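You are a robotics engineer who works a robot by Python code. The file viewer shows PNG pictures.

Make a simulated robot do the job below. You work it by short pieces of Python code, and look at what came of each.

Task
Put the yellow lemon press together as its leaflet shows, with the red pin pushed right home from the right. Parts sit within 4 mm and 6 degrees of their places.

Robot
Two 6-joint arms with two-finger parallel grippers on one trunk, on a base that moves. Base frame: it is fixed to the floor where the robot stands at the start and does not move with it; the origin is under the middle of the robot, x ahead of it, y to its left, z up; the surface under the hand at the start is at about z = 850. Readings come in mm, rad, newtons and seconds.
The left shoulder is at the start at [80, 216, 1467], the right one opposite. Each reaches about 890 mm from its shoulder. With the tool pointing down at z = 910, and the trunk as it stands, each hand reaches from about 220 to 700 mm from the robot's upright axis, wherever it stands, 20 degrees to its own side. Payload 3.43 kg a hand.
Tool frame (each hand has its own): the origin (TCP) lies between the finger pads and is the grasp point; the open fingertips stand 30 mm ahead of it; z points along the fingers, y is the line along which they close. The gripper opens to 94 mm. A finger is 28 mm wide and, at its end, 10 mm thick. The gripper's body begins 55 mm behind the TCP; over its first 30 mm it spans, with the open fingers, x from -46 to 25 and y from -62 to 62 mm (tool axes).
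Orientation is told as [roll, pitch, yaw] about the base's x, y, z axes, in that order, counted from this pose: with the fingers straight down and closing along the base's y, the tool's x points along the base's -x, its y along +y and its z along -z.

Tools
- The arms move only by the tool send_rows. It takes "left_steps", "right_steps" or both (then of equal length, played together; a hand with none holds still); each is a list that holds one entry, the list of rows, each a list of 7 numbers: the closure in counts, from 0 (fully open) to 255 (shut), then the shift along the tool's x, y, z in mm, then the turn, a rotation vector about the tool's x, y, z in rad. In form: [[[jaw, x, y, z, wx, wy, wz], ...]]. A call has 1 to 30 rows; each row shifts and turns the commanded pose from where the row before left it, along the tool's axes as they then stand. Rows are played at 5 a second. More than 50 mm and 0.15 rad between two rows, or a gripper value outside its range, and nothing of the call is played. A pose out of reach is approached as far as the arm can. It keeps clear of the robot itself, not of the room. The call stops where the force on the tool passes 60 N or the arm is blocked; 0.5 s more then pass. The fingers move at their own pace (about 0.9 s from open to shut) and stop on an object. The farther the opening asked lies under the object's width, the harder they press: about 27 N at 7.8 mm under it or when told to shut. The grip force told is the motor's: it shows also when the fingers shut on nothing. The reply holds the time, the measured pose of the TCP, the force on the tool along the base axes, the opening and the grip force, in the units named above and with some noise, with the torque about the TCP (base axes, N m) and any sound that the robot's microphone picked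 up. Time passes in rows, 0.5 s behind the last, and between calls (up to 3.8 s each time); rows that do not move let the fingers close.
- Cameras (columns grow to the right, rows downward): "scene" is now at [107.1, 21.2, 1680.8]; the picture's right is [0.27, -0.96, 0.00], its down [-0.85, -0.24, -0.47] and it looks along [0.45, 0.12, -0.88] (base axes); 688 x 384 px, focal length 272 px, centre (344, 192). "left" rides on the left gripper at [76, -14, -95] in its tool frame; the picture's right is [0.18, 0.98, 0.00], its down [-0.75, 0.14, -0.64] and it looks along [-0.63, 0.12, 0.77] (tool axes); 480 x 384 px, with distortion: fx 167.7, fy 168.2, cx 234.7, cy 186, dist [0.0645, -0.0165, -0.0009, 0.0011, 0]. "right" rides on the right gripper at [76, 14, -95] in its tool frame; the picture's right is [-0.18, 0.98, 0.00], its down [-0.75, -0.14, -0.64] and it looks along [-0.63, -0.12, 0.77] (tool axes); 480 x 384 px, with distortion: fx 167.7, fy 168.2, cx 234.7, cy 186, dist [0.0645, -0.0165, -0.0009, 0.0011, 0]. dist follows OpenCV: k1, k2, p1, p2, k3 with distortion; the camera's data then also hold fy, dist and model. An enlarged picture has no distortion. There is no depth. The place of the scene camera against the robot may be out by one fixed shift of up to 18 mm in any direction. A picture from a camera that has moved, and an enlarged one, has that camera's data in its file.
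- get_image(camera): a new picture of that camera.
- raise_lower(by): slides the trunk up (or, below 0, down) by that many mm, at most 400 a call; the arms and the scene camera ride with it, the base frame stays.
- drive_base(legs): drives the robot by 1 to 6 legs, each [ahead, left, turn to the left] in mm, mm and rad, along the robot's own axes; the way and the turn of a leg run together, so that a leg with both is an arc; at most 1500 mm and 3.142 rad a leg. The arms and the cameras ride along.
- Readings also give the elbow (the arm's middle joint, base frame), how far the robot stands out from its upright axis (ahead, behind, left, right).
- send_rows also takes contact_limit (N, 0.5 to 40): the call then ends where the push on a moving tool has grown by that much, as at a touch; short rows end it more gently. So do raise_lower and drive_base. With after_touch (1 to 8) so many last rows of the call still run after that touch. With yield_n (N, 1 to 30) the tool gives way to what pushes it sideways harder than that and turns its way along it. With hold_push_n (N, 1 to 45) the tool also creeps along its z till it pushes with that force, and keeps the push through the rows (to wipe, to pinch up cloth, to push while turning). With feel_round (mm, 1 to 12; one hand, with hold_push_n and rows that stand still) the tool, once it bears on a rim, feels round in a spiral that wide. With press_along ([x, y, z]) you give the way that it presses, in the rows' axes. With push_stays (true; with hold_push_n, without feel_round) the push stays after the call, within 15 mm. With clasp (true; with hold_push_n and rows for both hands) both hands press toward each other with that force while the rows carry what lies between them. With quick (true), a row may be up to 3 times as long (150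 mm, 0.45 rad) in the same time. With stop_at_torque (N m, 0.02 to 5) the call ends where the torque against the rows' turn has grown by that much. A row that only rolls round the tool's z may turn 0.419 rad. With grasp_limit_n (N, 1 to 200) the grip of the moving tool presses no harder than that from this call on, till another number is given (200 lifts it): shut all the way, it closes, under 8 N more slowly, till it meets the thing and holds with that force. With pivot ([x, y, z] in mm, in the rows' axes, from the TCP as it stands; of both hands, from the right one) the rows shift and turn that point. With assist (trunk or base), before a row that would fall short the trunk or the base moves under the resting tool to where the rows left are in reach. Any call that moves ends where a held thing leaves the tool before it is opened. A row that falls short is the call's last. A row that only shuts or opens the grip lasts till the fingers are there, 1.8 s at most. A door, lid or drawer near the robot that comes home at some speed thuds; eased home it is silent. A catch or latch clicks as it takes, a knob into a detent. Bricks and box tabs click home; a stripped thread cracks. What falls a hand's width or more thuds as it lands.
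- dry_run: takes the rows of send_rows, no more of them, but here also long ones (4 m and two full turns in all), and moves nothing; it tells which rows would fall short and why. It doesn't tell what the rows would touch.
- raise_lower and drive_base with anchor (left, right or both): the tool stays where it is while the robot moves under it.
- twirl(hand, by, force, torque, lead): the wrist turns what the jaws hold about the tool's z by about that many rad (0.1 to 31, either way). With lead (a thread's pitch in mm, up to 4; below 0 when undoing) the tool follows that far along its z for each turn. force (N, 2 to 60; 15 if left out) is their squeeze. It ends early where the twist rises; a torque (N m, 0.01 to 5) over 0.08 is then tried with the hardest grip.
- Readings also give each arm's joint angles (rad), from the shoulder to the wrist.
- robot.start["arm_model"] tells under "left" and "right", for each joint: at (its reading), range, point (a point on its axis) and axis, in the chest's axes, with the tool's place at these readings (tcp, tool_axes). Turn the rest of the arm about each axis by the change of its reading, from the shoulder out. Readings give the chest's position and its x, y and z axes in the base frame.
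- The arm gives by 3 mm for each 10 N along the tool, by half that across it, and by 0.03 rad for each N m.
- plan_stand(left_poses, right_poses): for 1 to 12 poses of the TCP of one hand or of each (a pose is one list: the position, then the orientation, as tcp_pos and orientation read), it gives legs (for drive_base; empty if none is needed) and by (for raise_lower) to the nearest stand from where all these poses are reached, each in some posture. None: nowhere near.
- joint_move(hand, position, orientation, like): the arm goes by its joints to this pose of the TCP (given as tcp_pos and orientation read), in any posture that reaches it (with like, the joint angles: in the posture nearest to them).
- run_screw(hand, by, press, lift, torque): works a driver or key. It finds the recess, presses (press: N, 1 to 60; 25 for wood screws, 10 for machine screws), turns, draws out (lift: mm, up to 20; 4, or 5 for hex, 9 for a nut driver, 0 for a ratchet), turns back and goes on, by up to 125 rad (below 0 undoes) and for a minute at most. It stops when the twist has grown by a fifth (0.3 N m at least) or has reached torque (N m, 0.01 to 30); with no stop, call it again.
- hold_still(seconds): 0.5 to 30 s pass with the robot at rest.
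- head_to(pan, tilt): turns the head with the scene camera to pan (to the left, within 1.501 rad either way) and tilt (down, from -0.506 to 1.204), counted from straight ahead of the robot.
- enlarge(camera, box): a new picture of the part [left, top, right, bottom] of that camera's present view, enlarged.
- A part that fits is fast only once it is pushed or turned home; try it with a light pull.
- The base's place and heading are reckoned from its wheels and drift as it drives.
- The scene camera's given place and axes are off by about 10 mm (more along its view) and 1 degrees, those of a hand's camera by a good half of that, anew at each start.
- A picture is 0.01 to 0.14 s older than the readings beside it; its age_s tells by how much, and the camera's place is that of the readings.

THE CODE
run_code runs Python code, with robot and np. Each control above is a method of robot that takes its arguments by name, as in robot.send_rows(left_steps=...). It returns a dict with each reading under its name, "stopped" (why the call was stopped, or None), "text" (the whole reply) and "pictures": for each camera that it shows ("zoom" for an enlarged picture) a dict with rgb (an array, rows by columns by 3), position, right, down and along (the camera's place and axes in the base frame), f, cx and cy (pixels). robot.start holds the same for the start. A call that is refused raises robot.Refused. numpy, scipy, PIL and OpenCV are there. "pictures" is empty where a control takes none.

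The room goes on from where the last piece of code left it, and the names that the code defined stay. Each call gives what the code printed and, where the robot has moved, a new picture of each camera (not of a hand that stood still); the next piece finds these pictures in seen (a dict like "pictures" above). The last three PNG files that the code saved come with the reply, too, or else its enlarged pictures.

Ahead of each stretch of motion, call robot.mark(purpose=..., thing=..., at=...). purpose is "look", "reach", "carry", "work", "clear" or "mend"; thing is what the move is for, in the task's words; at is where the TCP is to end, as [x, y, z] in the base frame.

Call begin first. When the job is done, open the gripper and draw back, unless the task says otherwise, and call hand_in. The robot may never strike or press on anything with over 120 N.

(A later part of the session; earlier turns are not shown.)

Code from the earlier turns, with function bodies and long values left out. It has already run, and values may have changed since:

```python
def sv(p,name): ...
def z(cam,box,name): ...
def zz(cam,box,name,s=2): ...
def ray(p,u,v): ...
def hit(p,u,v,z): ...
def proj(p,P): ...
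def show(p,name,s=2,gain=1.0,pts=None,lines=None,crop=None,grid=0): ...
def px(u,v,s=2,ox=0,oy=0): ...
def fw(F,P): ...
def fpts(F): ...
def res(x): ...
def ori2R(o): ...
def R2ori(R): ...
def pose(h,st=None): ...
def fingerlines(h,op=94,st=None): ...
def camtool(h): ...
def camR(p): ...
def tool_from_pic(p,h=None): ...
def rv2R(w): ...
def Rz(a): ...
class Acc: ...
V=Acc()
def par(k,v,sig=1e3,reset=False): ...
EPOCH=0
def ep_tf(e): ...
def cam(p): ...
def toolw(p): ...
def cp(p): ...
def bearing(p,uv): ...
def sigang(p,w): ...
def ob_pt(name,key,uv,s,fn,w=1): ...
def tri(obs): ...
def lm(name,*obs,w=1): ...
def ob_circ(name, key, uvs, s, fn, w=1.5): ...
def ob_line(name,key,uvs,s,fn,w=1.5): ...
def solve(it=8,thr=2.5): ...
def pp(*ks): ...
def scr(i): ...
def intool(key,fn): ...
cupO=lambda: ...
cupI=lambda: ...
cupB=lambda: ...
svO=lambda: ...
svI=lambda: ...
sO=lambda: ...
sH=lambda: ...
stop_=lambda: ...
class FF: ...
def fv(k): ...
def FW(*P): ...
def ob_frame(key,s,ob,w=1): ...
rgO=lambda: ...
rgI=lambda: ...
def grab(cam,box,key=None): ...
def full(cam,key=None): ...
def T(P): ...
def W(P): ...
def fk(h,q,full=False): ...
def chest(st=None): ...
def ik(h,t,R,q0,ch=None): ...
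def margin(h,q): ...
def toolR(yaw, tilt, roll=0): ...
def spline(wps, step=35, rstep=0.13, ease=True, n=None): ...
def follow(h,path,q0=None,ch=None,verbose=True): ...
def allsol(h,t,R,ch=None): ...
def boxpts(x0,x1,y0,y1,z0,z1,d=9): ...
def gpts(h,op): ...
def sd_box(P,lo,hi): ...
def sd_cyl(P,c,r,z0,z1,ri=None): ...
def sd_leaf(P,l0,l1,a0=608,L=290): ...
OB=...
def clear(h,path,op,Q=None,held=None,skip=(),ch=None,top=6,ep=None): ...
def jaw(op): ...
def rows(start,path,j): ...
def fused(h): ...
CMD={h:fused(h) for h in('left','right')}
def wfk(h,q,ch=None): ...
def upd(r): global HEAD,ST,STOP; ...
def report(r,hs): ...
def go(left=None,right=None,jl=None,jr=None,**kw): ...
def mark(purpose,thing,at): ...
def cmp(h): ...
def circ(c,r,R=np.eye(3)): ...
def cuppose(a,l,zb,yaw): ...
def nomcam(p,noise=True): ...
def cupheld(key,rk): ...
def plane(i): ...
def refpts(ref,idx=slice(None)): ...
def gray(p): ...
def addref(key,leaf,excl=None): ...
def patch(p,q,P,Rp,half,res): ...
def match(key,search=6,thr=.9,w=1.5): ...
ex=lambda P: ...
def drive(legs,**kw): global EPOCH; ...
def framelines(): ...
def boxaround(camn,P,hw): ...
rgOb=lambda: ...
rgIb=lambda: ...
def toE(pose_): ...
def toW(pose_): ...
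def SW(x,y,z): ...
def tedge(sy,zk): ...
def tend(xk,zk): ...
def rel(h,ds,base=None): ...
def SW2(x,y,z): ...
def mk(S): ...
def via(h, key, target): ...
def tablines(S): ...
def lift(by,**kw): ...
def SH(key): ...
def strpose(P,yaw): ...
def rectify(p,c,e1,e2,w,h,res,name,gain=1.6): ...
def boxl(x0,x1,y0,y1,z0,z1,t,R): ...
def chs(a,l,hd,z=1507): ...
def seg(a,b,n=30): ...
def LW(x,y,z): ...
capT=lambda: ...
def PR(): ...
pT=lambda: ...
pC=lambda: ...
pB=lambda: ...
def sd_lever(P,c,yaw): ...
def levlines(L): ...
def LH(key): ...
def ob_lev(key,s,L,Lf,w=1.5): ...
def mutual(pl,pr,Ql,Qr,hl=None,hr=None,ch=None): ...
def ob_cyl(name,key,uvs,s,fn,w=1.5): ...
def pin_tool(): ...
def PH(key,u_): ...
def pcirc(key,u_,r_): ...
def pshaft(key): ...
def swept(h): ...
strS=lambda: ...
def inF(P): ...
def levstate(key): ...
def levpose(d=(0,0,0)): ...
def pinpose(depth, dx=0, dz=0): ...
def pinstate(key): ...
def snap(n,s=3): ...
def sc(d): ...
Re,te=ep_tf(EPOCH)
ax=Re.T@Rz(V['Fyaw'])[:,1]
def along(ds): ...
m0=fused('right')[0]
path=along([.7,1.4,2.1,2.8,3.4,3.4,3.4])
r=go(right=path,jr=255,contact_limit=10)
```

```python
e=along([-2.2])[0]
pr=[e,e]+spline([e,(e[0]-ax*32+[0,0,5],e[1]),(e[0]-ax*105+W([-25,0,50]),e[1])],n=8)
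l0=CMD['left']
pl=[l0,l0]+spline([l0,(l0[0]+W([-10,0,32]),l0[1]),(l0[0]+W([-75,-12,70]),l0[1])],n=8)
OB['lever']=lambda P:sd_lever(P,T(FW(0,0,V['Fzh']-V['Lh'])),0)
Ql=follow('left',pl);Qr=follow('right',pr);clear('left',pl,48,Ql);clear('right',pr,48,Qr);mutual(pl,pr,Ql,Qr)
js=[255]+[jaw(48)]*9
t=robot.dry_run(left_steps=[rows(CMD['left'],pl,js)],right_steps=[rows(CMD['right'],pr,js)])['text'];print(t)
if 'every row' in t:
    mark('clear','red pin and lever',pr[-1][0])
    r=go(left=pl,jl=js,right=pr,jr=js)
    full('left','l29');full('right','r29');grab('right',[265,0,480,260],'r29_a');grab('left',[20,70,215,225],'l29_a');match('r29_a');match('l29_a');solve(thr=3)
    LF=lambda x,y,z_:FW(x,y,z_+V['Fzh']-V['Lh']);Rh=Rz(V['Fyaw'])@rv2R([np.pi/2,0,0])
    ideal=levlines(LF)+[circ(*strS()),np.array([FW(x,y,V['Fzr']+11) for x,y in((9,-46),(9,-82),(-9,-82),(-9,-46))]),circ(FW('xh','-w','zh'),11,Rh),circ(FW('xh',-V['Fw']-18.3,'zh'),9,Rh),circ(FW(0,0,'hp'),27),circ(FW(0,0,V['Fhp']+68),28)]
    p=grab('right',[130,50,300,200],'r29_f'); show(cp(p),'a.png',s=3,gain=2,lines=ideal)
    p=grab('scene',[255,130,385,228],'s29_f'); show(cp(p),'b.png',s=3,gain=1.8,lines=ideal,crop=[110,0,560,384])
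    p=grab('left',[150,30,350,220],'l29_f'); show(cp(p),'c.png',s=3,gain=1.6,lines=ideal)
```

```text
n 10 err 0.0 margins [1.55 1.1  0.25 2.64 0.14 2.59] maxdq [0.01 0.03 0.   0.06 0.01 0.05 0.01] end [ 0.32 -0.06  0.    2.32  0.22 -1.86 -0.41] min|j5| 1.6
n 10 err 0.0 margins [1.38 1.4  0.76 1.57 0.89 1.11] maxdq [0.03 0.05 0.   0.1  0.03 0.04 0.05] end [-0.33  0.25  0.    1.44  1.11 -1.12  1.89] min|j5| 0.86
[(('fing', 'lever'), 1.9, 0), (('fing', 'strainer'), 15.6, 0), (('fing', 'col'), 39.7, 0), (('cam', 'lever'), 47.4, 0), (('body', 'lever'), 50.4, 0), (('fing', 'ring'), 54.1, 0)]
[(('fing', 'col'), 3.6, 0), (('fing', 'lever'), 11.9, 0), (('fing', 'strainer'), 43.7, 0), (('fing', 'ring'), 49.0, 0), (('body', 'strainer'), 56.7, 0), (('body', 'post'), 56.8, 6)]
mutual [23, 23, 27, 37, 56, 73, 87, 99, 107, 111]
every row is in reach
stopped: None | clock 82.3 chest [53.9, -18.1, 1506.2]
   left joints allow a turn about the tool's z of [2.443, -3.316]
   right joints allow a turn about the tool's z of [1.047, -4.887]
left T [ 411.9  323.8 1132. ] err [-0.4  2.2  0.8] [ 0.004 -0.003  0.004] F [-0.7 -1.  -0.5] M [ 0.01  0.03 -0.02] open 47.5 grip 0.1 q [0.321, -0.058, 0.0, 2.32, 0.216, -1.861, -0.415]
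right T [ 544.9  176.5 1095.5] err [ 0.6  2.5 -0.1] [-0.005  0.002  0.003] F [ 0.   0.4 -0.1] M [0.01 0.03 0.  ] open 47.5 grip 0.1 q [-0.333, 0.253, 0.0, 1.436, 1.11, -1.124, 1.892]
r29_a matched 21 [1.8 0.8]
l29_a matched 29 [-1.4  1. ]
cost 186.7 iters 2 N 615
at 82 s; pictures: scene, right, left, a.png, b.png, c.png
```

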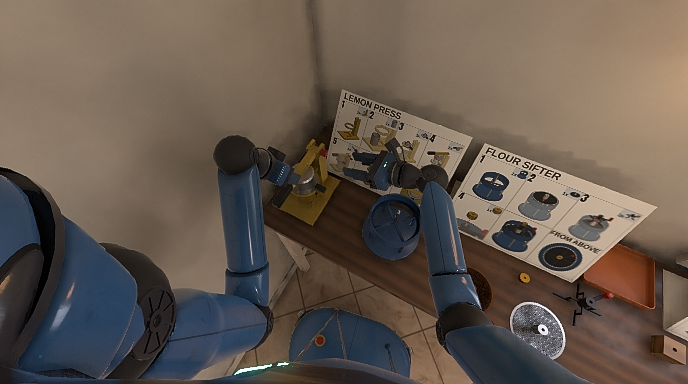

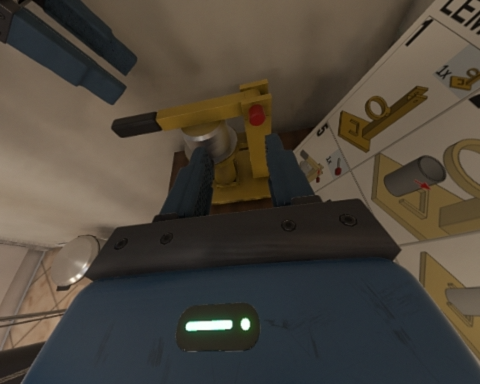

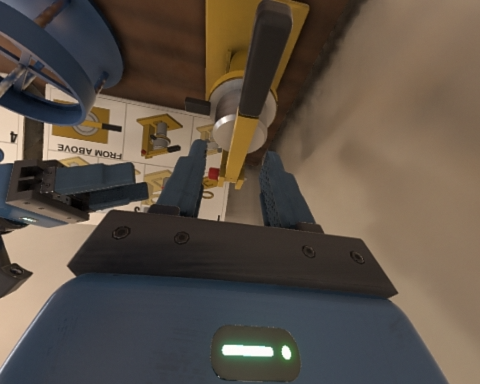

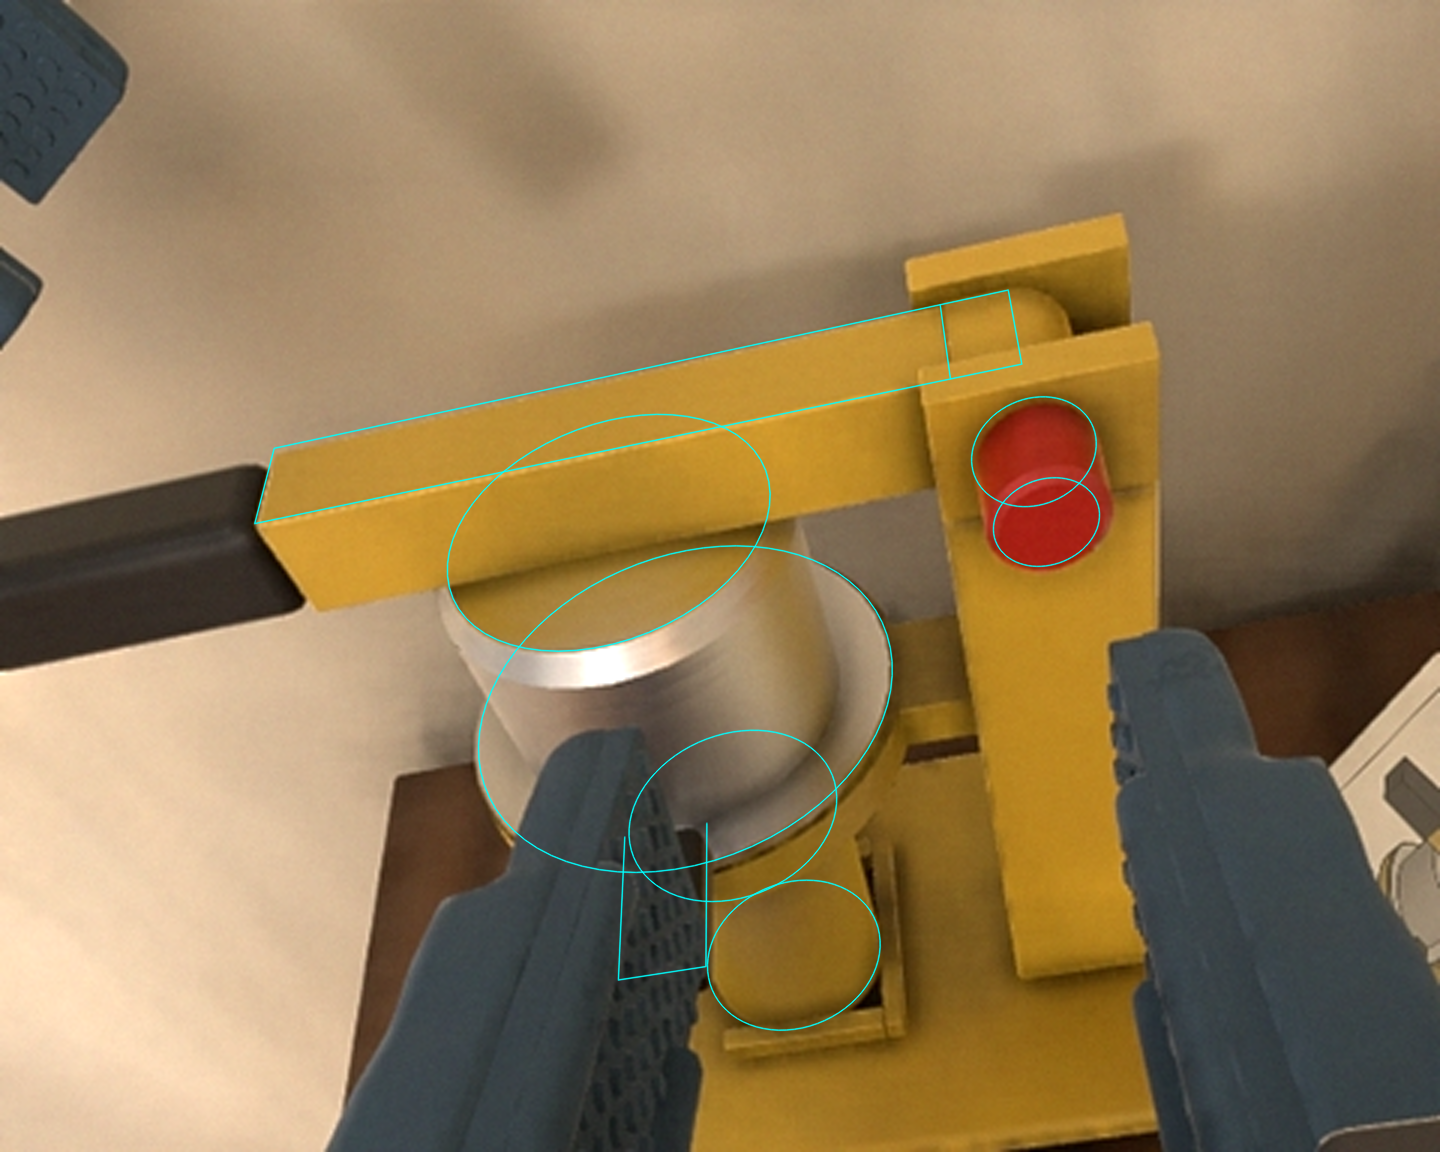

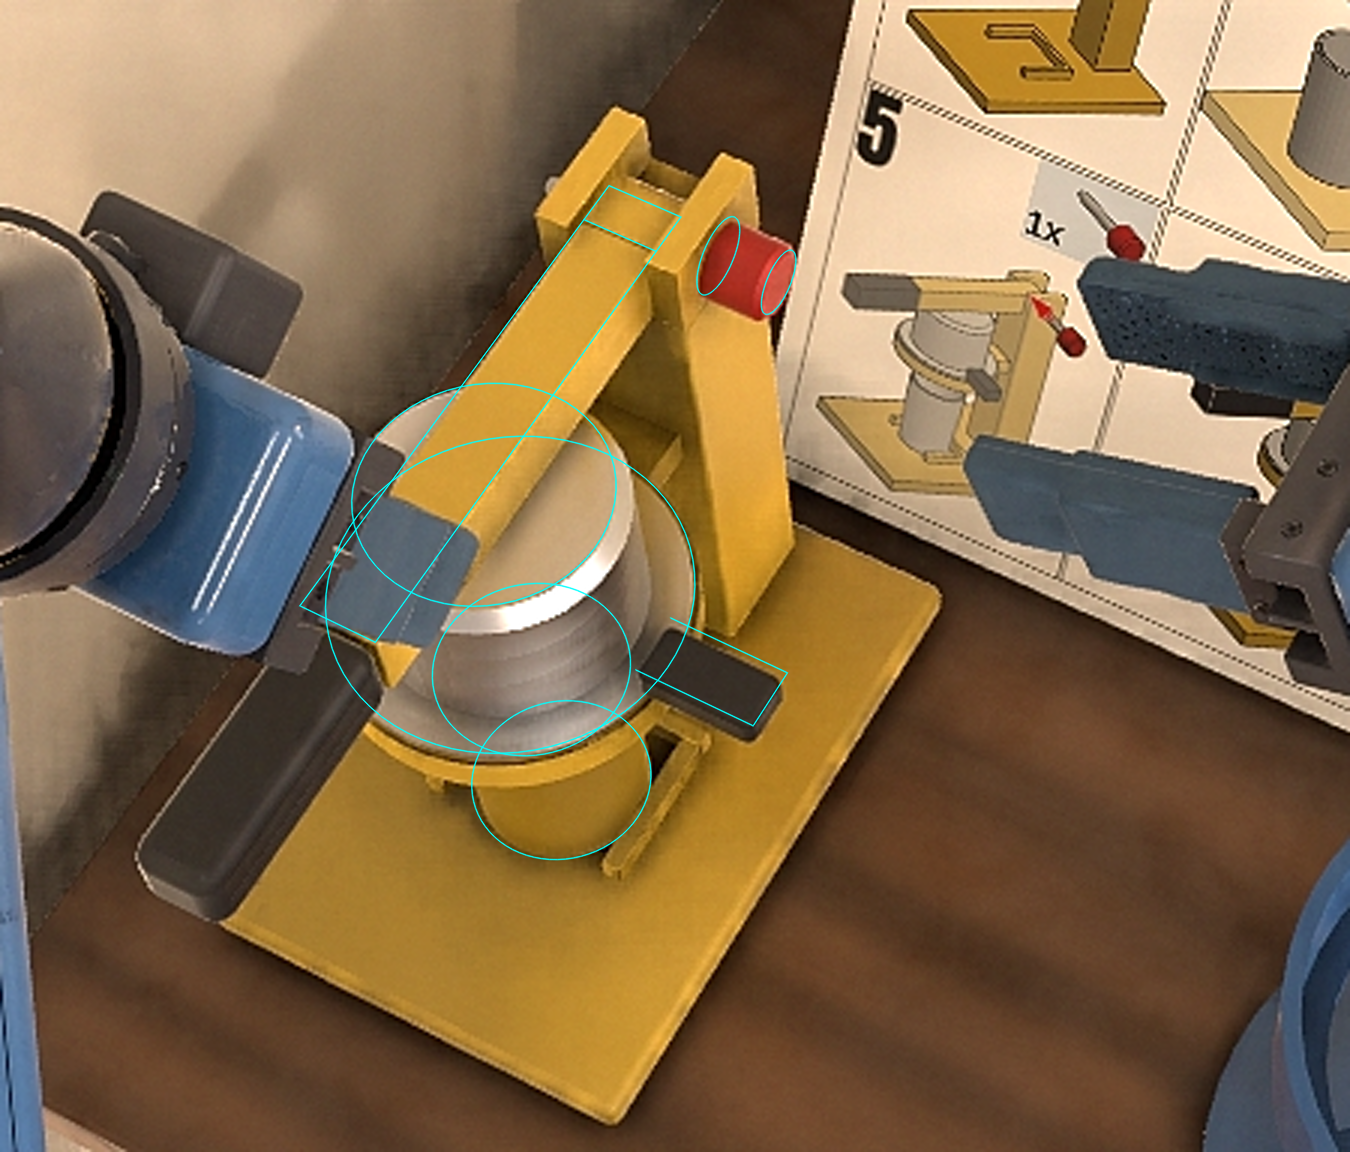

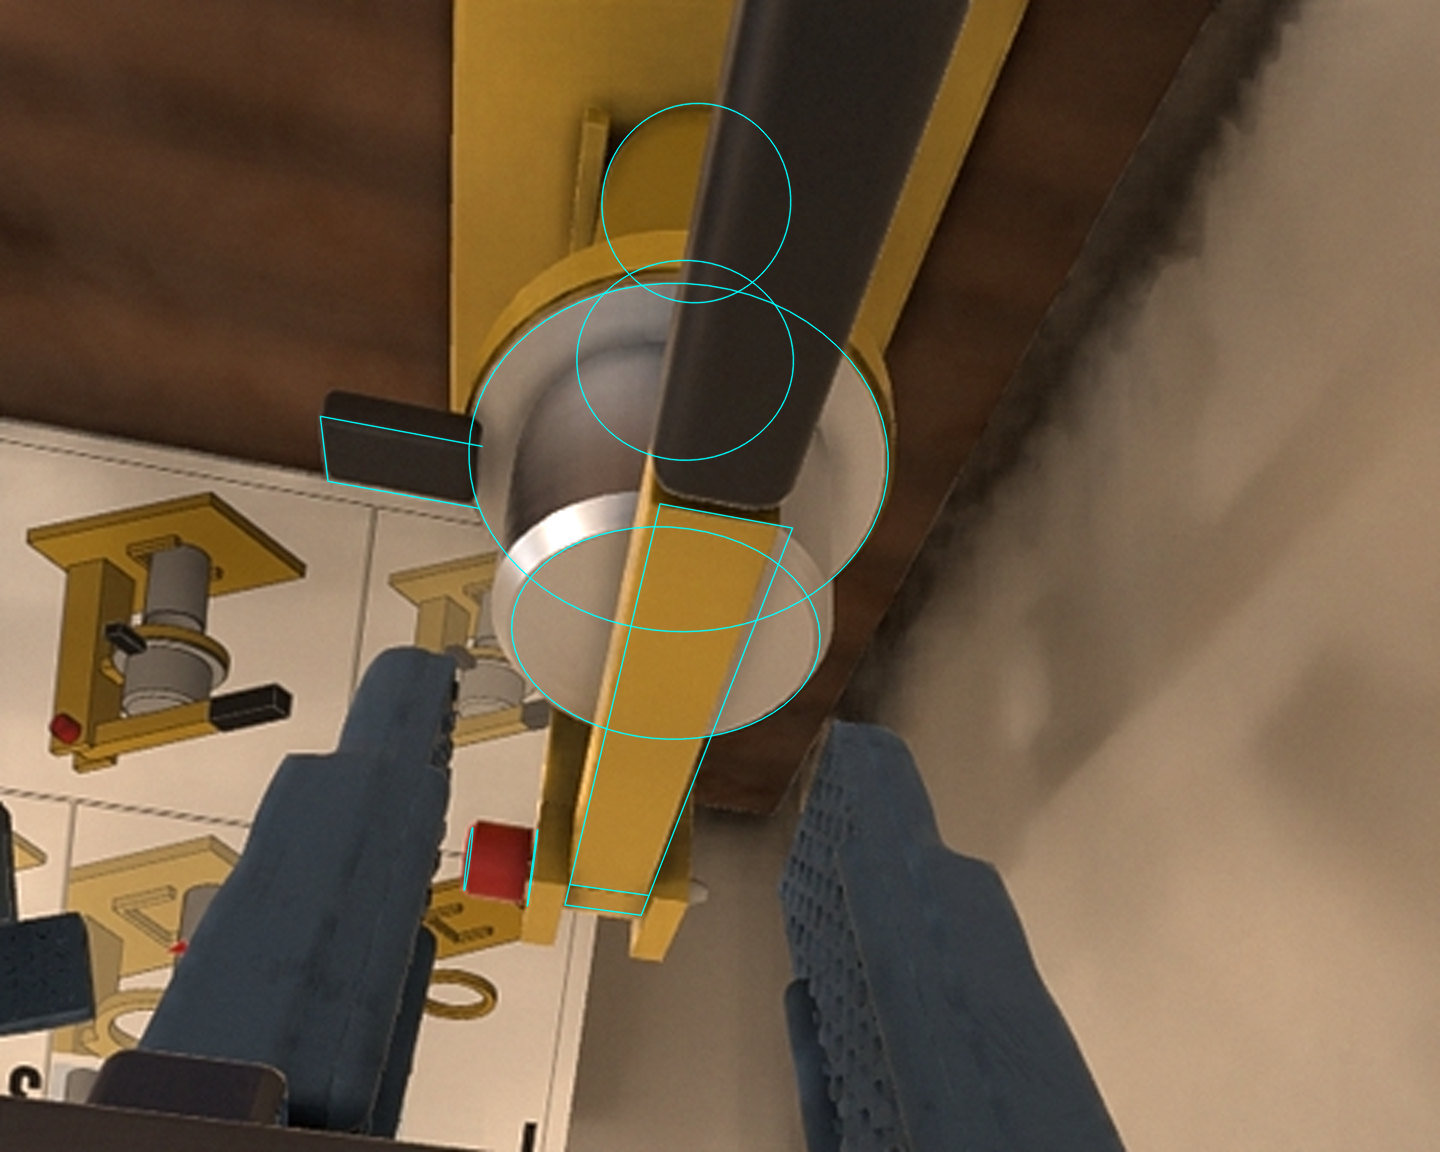

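```python
p=grab('left',boxaround('left',FW(85,-10,V['Fzh']),32),'l29_z'); show(cp(p),'a.png',s=3,gain=1.8,pts=[FW(85,-V['Fw']-d,V['Fzh']+14) for d in(0,5,10,15)])
p=grab('scene',[350,170,688,384],'s29_rest'); show(cp(p),'b.png',s=2,gain=1.4,pts=[V[k] for k in('hub2','hub3','nut','bFL','bBL')],lines=[circ(W([499,30,977]),80),circ(*svO())])
```

```text
at 82 s; pictures: a.png, b.png
```

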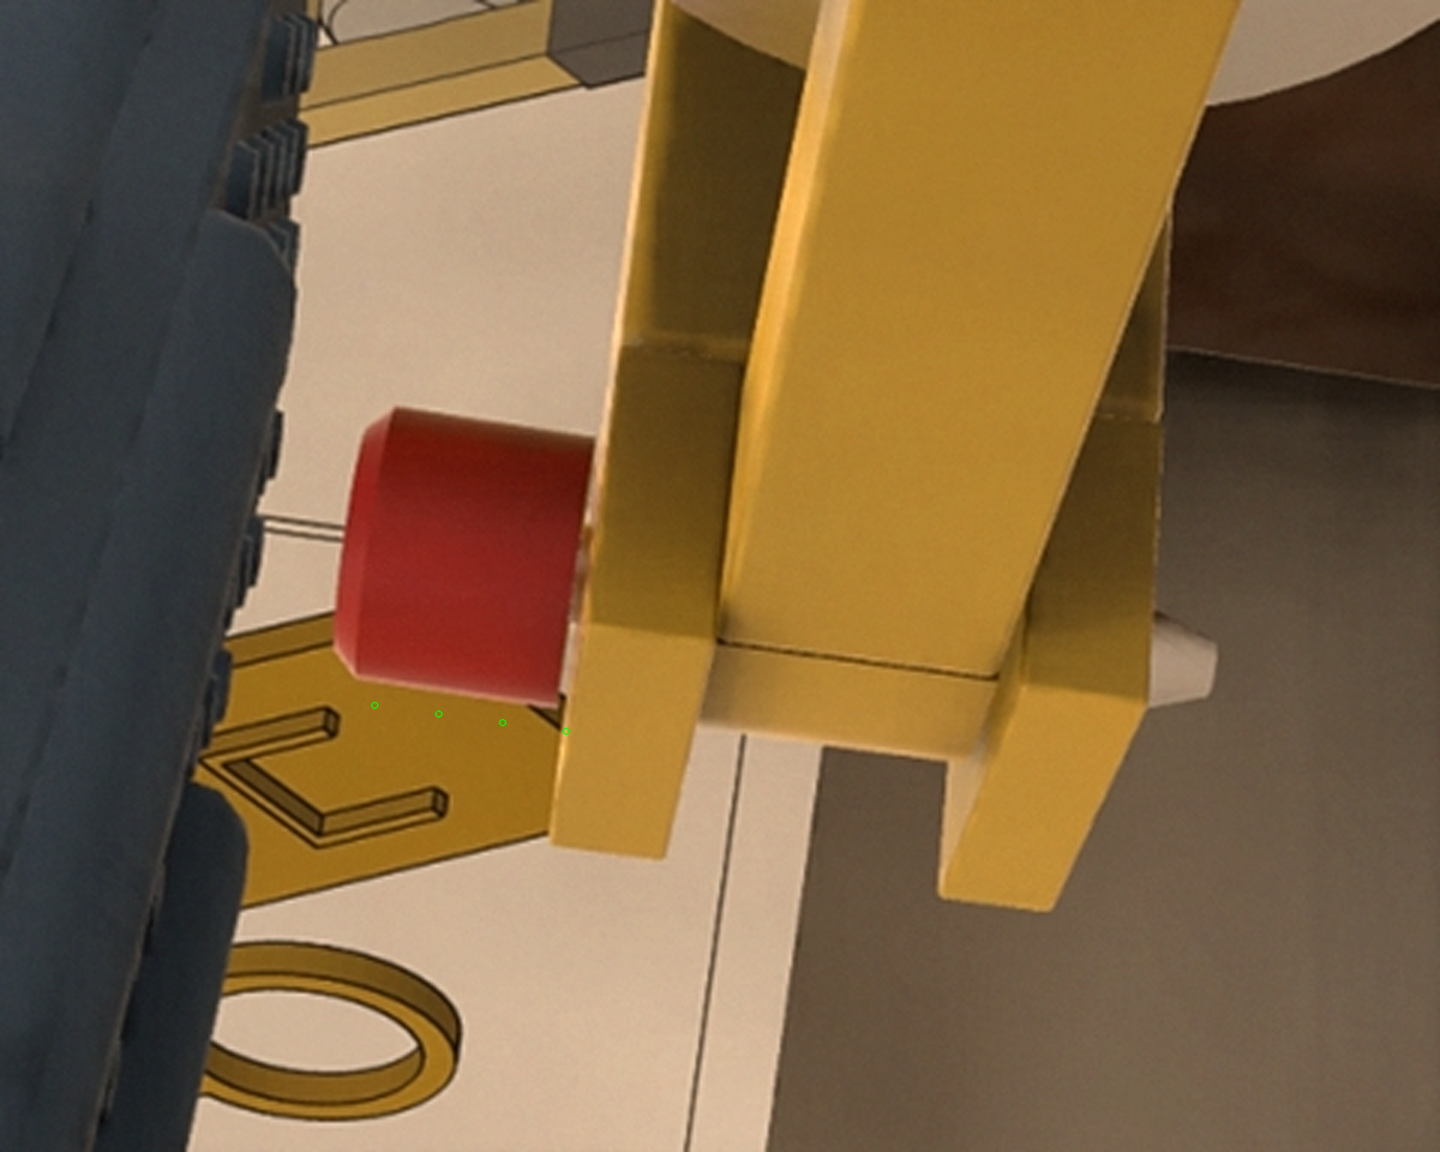

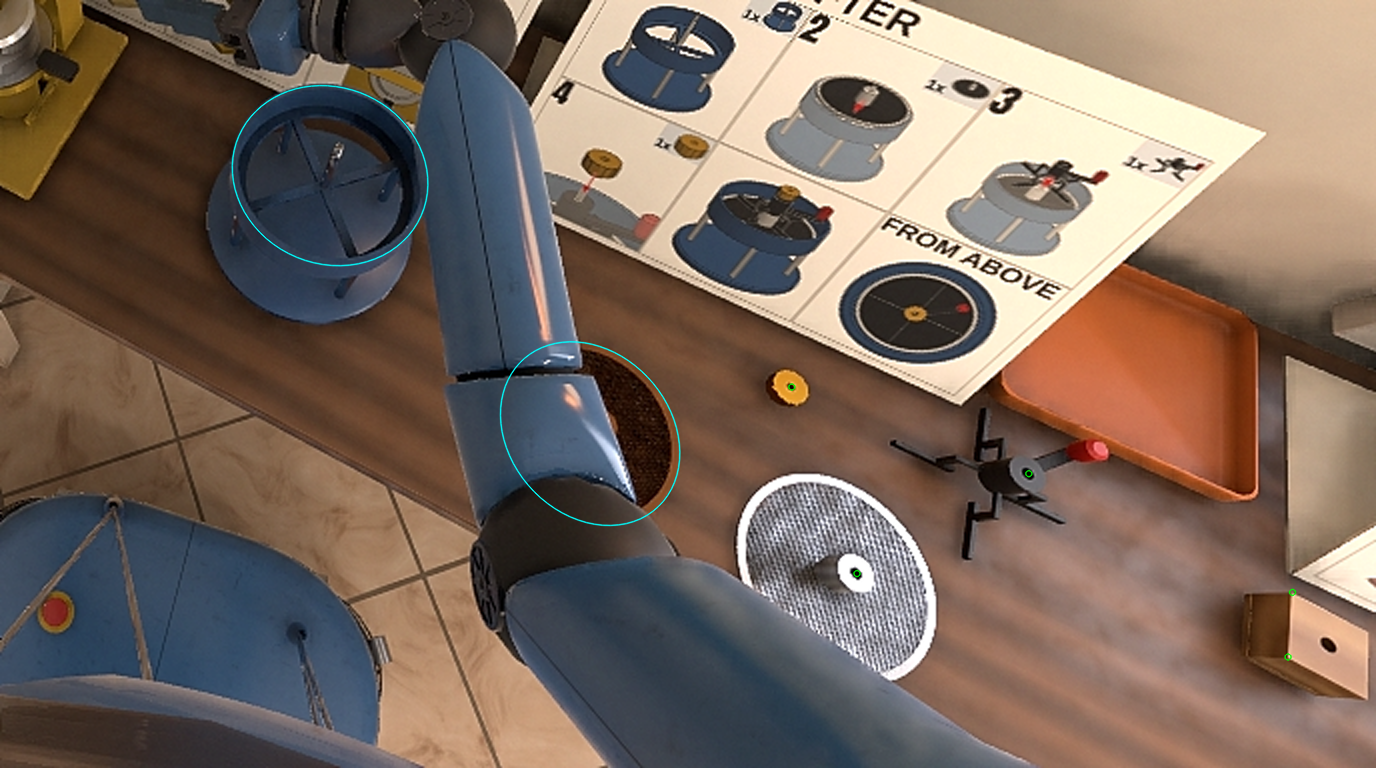

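Request:
hand_in()

```text
Handed in.
```

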